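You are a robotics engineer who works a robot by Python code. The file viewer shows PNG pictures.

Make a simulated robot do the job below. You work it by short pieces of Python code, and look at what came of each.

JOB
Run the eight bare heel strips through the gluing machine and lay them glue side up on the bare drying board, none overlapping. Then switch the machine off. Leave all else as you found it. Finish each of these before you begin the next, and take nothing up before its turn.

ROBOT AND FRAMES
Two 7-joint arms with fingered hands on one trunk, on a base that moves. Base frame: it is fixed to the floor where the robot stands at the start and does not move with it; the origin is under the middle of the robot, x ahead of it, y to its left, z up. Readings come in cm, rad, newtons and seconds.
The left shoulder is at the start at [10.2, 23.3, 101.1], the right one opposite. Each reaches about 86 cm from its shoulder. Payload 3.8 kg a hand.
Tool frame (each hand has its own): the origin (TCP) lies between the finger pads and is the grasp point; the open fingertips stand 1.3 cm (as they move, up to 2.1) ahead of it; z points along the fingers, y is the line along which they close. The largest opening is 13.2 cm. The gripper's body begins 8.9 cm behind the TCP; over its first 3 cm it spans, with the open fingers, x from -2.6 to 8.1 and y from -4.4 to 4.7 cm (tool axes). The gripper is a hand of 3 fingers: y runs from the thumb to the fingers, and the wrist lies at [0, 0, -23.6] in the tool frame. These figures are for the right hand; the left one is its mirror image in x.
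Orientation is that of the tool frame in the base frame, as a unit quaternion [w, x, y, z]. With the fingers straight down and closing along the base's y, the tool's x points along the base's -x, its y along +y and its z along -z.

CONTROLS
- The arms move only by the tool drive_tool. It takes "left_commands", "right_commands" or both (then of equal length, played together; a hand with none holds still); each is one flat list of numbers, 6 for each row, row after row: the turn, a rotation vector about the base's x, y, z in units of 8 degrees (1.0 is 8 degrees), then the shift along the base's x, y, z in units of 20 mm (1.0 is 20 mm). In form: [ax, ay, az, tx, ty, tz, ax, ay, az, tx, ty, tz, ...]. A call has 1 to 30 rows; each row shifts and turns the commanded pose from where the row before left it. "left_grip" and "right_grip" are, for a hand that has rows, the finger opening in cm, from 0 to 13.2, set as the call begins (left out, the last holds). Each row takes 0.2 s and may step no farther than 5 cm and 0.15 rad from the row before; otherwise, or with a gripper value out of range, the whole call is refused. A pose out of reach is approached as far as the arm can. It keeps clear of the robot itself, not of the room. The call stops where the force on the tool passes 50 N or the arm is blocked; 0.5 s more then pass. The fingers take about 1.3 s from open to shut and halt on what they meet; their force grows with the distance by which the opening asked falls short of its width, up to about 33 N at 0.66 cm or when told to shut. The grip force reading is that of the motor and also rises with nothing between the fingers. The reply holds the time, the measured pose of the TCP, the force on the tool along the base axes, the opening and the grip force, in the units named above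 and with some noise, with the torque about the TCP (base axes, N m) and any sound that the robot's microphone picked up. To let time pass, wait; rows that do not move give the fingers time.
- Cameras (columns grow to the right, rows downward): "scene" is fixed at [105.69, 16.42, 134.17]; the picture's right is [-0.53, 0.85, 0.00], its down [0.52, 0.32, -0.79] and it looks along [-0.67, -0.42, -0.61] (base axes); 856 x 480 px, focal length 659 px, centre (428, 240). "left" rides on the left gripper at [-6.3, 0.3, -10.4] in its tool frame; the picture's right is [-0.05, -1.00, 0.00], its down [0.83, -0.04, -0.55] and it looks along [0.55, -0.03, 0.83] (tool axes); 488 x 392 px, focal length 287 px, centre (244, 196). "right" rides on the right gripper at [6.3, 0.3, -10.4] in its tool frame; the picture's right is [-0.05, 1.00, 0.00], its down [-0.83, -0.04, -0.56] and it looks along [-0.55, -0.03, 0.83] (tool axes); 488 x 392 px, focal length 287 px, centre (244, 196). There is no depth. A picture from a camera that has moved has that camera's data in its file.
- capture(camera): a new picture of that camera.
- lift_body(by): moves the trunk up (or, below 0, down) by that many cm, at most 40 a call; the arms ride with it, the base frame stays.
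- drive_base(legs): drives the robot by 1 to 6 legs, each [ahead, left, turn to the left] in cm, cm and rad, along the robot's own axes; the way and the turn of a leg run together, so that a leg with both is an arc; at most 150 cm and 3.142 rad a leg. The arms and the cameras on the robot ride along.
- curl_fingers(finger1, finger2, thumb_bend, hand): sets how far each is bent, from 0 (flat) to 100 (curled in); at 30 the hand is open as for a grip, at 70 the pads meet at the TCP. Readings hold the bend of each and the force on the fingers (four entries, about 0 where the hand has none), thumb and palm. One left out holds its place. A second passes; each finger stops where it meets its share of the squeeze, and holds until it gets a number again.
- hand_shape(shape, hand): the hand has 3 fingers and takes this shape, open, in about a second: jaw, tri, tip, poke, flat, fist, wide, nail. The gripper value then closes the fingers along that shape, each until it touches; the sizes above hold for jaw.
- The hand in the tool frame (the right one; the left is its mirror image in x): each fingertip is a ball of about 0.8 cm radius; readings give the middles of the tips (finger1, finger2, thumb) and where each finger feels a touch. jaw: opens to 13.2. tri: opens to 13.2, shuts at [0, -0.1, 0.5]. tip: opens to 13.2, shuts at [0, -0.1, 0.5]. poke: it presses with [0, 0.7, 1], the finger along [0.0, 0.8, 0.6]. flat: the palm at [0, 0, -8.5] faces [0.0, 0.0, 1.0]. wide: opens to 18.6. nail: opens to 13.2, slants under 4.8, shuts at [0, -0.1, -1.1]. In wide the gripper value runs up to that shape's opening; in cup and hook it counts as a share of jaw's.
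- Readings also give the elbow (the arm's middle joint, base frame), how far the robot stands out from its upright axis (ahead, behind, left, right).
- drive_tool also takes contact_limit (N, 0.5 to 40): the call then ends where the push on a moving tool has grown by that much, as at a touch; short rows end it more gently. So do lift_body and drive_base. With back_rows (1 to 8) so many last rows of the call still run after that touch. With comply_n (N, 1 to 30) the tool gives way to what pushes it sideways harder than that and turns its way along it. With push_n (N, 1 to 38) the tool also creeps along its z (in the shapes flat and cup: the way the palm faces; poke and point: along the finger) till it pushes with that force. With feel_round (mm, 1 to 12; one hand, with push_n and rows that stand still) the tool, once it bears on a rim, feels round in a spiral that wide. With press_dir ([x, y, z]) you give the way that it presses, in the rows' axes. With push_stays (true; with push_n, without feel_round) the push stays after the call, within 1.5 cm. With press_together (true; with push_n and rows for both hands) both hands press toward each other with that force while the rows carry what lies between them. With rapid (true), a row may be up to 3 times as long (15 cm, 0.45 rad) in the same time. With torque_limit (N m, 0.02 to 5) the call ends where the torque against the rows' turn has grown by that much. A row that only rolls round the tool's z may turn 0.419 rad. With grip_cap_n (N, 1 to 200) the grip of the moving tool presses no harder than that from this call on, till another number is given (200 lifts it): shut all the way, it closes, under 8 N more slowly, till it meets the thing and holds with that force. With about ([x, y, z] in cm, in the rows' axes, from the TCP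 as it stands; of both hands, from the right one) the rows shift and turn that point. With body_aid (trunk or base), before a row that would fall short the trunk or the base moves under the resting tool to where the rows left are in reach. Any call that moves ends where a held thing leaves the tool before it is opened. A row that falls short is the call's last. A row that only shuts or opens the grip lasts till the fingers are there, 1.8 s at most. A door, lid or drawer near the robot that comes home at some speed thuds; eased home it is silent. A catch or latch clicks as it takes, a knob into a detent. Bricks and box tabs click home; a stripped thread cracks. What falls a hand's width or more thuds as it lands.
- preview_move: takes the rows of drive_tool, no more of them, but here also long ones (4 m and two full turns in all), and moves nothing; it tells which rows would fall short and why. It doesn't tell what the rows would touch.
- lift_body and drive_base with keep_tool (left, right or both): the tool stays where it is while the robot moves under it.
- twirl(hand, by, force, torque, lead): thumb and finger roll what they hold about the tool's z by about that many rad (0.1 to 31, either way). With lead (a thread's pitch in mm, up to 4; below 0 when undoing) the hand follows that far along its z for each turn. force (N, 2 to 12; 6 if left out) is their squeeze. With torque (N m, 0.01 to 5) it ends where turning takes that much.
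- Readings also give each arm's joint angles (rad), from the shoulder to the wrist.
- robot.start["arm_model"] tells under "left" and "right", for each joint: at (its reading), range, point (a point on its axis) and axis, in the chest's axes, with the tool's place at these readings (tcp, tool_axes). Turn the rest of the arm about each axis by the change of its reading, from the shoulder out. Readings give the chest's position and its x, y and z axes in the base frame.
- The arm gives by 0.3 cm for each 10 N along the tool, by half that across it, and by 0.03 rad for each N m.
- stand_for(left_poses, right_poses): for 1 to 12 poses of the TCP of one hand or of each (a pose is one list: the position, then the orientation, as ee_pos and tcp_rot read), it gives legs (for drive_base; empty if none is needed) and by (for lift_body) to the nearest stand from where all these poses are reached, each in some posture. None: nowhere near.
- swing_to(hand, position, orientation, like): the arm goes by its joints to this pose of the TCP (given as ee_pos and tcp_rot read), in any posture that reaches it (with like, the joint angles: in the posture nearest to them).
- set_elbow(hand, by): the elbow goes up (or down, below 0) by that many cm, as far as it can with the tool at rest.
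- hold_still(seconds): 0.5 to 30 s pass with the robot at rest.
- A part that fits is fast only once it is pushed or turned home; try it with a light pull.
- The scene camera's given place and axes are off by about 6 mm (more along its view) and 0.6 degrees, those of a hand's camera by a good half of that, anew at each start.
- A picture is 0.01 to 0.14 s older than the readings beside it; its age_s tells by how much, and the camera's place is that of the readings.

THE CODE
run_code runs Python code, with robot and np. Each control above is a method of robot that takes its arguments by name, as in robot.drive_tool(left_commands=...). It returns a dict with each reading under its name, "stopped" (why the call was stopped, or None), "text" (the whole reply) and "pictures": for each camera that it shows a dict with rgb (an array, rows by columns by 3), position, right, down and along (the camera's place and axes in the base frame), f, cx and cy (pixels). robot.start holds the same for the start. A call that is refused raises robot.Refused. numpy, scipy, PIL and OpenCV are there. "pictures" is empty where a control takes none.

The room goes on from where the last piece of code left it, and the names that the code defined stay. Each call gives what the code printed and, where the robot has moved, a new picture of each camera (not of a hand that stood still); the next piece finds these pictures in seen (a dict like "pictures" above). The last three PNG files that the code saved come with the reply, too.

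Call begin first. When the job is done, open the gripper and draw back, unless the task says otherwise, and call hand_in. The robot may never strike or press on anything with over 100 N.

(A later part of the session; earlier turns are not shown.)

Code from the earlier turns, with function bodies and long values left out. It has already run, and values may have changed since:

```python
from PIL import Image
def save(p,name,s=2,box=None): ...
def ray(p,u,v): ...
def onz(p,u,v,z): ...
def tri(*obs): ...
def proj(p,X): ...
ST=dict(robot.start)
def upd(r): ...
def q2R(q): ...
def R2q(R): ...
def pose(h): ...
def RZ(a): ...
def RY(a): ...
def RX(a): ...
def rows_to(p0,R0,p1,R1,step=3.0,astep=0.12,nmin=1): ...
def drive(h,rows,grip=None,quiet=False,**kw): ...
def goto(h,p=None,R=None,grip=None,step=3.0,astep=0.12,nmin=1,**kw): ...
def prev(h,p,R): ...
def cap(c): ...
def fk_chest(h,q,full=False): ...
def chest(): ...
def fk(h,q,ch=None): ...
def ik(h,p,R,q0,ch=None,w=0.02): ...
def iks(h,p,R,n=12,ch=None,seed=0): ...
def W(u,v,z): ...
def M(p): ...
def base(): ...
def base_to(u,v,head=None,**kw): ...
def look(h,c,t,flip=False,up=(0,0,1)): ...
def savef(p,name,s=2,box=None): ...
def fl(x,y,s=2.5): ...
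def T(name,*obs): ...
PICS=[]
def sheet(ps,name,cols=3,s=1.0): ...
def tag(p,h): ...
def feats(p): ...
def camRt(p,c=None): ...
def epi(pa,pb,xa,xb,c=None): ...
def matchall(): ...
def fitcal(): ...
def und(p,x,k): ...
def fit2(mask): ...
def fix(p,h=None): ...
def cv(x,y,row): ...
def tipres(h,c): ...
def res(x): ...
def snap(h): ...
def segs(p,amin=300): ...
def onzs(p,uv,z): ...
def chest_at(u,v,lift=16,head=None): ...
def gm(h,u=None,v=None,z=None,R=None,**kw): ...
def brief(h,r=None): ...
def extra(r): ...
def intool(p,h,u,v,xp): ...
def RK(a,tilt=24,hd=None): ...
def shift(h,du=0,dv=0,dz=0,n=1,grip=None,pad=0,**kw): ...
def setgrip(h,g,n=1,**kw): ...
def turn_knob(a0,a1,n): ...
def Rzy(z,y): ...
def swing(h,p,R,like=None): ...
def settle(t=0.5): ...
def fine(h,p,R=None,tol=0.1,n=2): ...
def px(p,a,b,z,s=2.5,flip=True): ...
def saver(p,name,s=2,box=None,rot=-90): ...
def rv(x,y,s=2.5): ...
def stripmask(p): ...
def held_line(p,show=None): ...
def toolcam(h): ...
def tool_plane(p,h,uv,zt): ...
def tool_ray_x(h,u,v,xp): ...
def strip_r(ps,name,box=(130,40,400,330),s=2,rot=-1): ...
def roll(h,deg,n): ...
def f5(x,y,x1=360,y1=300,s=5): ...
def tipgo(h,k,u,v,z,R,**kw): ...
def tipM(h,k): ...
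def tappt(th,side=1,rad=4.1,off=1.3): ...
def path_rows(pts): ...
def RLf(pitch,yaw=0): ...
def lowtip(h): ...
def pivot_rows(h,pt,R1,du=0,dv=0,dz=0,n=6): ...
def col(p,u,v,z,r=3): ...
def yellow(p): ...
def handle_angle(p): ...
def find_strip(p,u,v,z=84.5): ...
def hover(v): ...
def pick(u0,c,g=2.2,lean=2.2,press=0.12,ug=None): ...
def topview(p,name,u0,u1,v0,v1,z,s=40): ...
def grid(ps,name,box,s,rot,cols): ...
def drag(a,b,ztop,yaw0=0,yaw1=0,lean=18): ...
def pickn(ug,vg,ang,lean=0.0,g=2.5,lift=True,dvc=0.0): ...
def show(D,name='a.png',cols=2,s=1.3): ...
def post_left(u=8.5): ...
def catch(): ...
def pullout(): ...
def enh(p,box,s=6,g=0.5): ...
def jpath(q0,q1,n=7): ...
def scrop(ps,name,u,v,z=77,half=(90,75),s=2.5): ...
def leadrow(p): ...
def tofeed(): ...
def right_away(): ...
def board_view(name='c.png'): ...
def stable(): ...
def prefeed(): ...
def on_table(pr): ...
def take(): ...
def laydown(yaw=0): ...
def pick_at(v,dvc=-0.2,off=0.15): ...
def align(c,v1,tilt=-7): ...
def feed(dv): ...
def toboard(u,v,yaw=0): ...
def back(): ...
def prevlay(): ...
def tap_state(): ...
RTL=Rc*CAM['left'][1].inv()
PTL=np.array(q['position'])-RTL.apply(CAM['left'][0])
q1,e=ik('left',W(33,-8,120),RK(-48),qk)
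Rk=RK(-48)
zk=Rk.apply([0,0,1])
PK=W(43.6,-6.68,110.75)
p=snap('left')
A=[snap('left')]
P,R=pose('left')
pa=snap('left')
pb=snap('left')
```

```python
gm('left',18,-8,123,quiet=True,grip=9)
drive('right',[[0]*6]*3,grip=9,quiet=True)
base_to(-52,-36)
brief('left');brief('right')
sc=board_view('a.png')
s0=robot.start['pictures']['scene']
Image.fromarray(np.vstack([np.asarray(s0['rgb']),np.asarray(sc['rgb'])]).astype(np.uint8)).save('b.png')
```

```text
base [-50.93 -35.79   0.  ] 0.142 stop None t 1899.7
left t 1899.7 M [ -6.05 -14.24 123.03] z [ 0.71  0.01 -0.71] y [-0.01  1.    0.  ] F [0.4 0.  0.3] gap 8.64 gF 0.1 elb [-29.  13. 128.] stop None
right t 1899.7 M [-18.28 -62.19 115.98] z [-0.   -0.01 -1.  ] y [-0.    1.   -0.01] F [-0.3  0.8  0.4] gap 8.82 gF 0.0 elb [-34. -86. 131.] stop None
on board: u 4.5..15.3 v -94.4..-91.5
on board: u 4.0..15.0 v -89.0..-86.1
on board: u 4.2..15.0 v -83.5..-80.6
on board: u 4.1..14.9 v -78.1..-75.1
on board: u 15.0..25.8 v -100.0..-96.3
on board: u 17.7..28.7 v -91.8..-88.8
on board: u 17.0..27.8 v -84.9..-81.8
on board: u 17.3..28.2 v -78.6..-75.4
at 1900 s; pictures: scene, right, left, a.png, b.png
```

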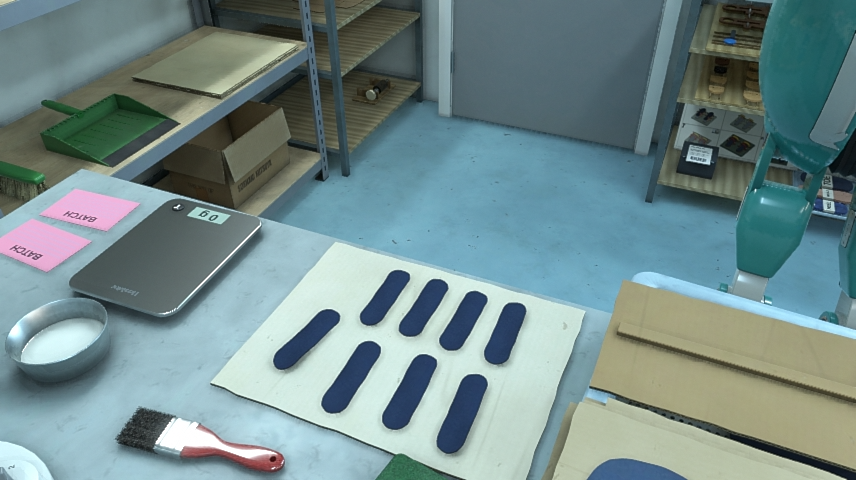

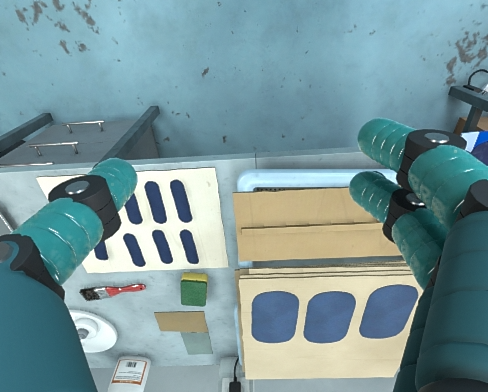

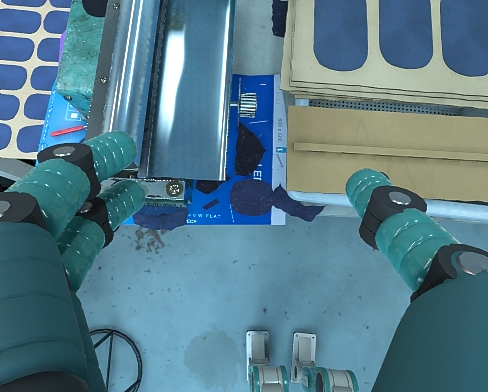

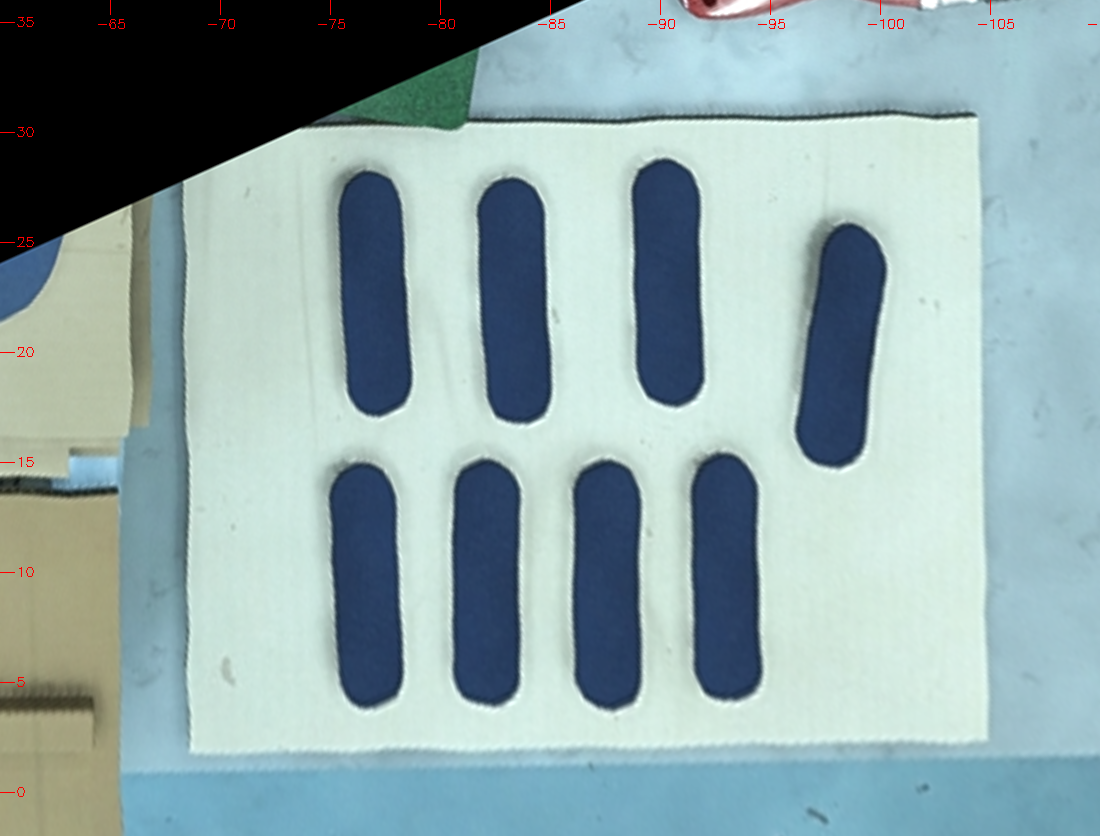

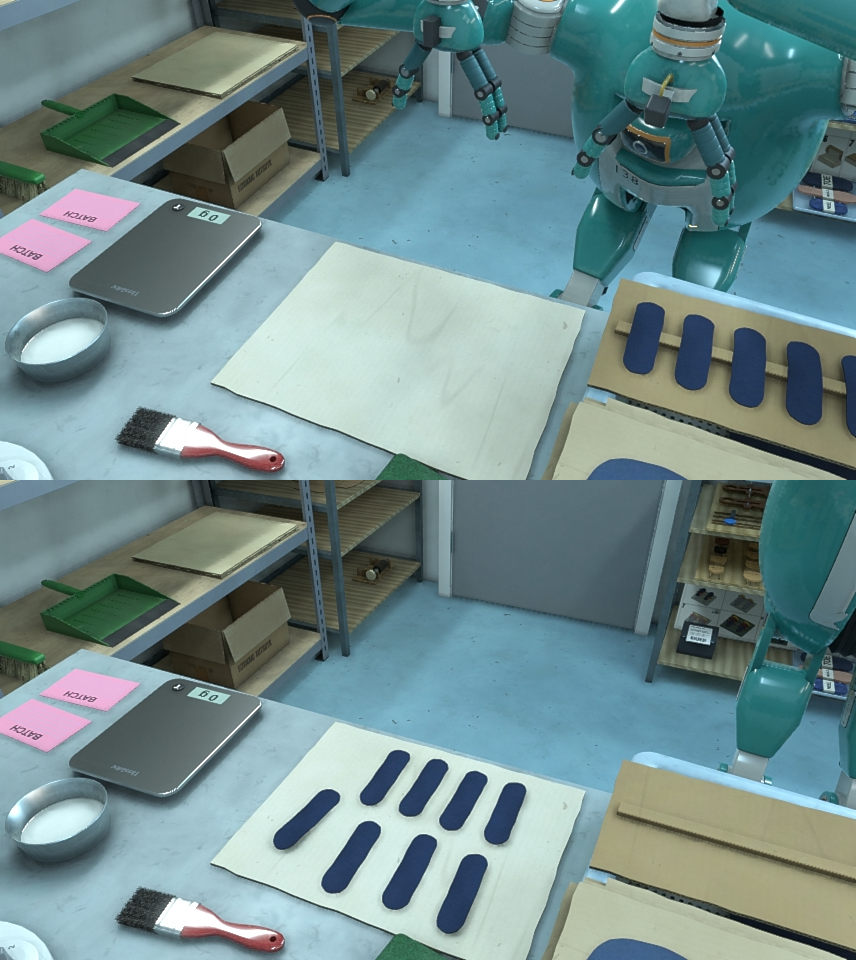

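```python
p=snap('left');X=onzs(p,np.array([[212,355.],[150,240.]]),0.0);print(X)
ims=[topview(p,None,-60,25,-45,45,0.0,s=4)];idx=[]
for i,q in enumerate(PICS[:61]):
    Pw=W(X[0,0],X[0,1],0);d=(Pw-q['position'])@q['along']
    if d>0:
        x,y=proj(q,Pw)
        if 10<x<478 and 10<y<382: idx.append(i)
print(idx)
for i in idx[:11]: ims.append(topview(PICS[i],None,-60,25,-45,45,0.0,s=4))
while len(ims)%4: ims.append(np.zeros_like(ims[0]))
Image.fromarray(np.vstack([np.hstack(ims[i:i+4]) for i in range(0,len(ims),4)])).save('a.png')
```

```text
[[-51.45  -6.38   0.  ]
 [ -4.34  25.77   0.  ]]
[3, 4, 9, 10, 11, 12, 13, 23, 25, 26, 39, 40, 56]
at 1900 s; pictures: a.png
```

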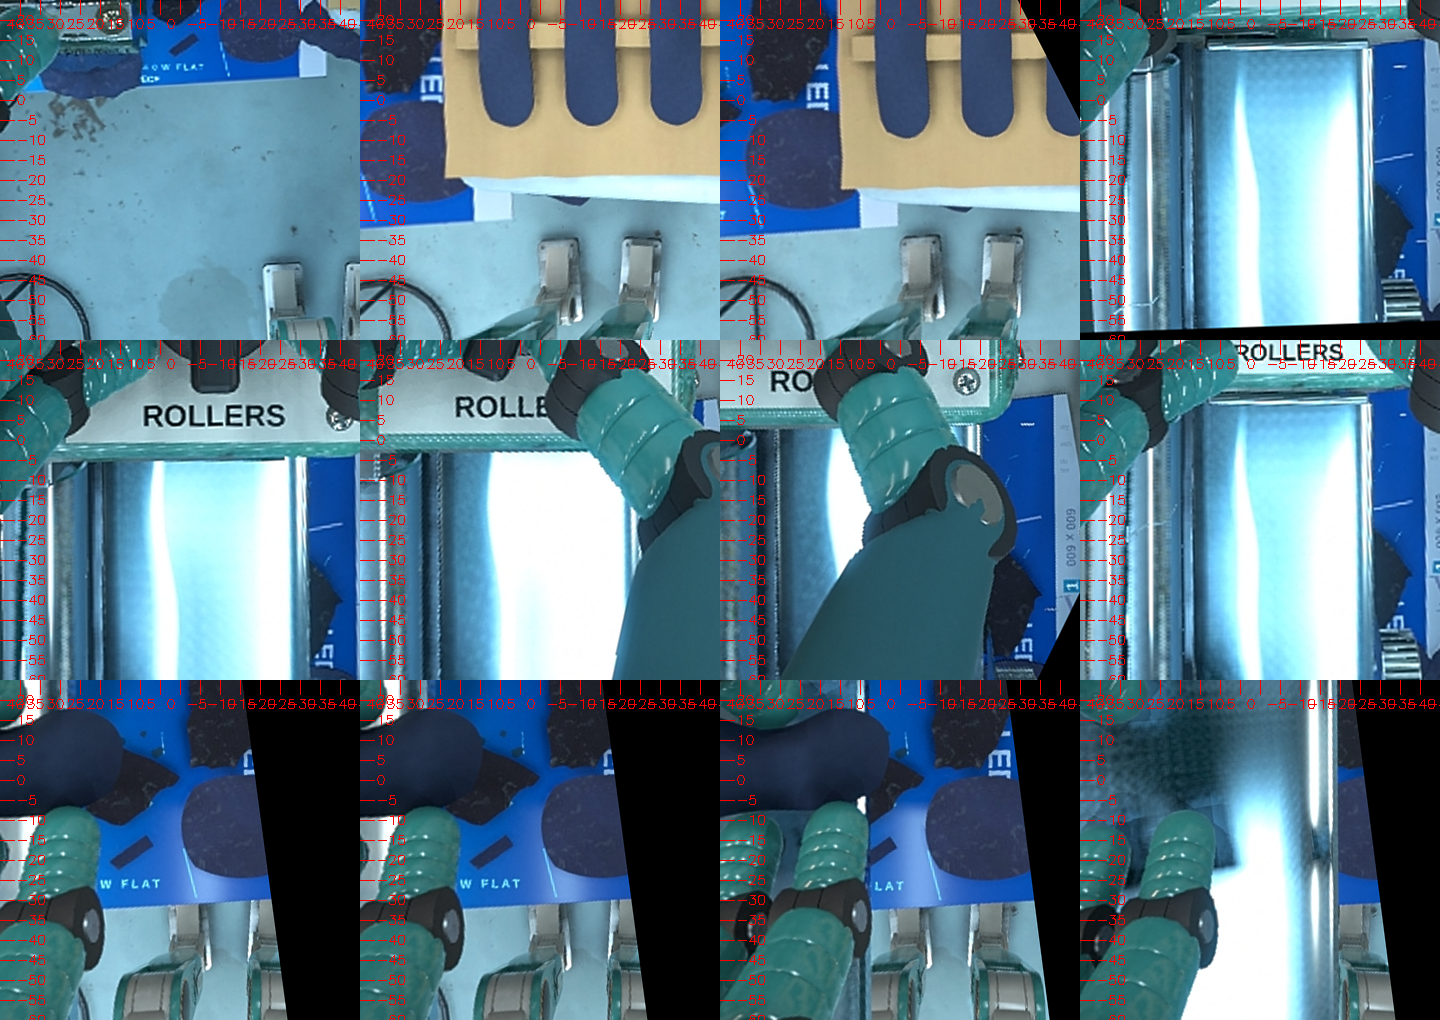

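Request:
hand_in()

```text
Handed in.
```

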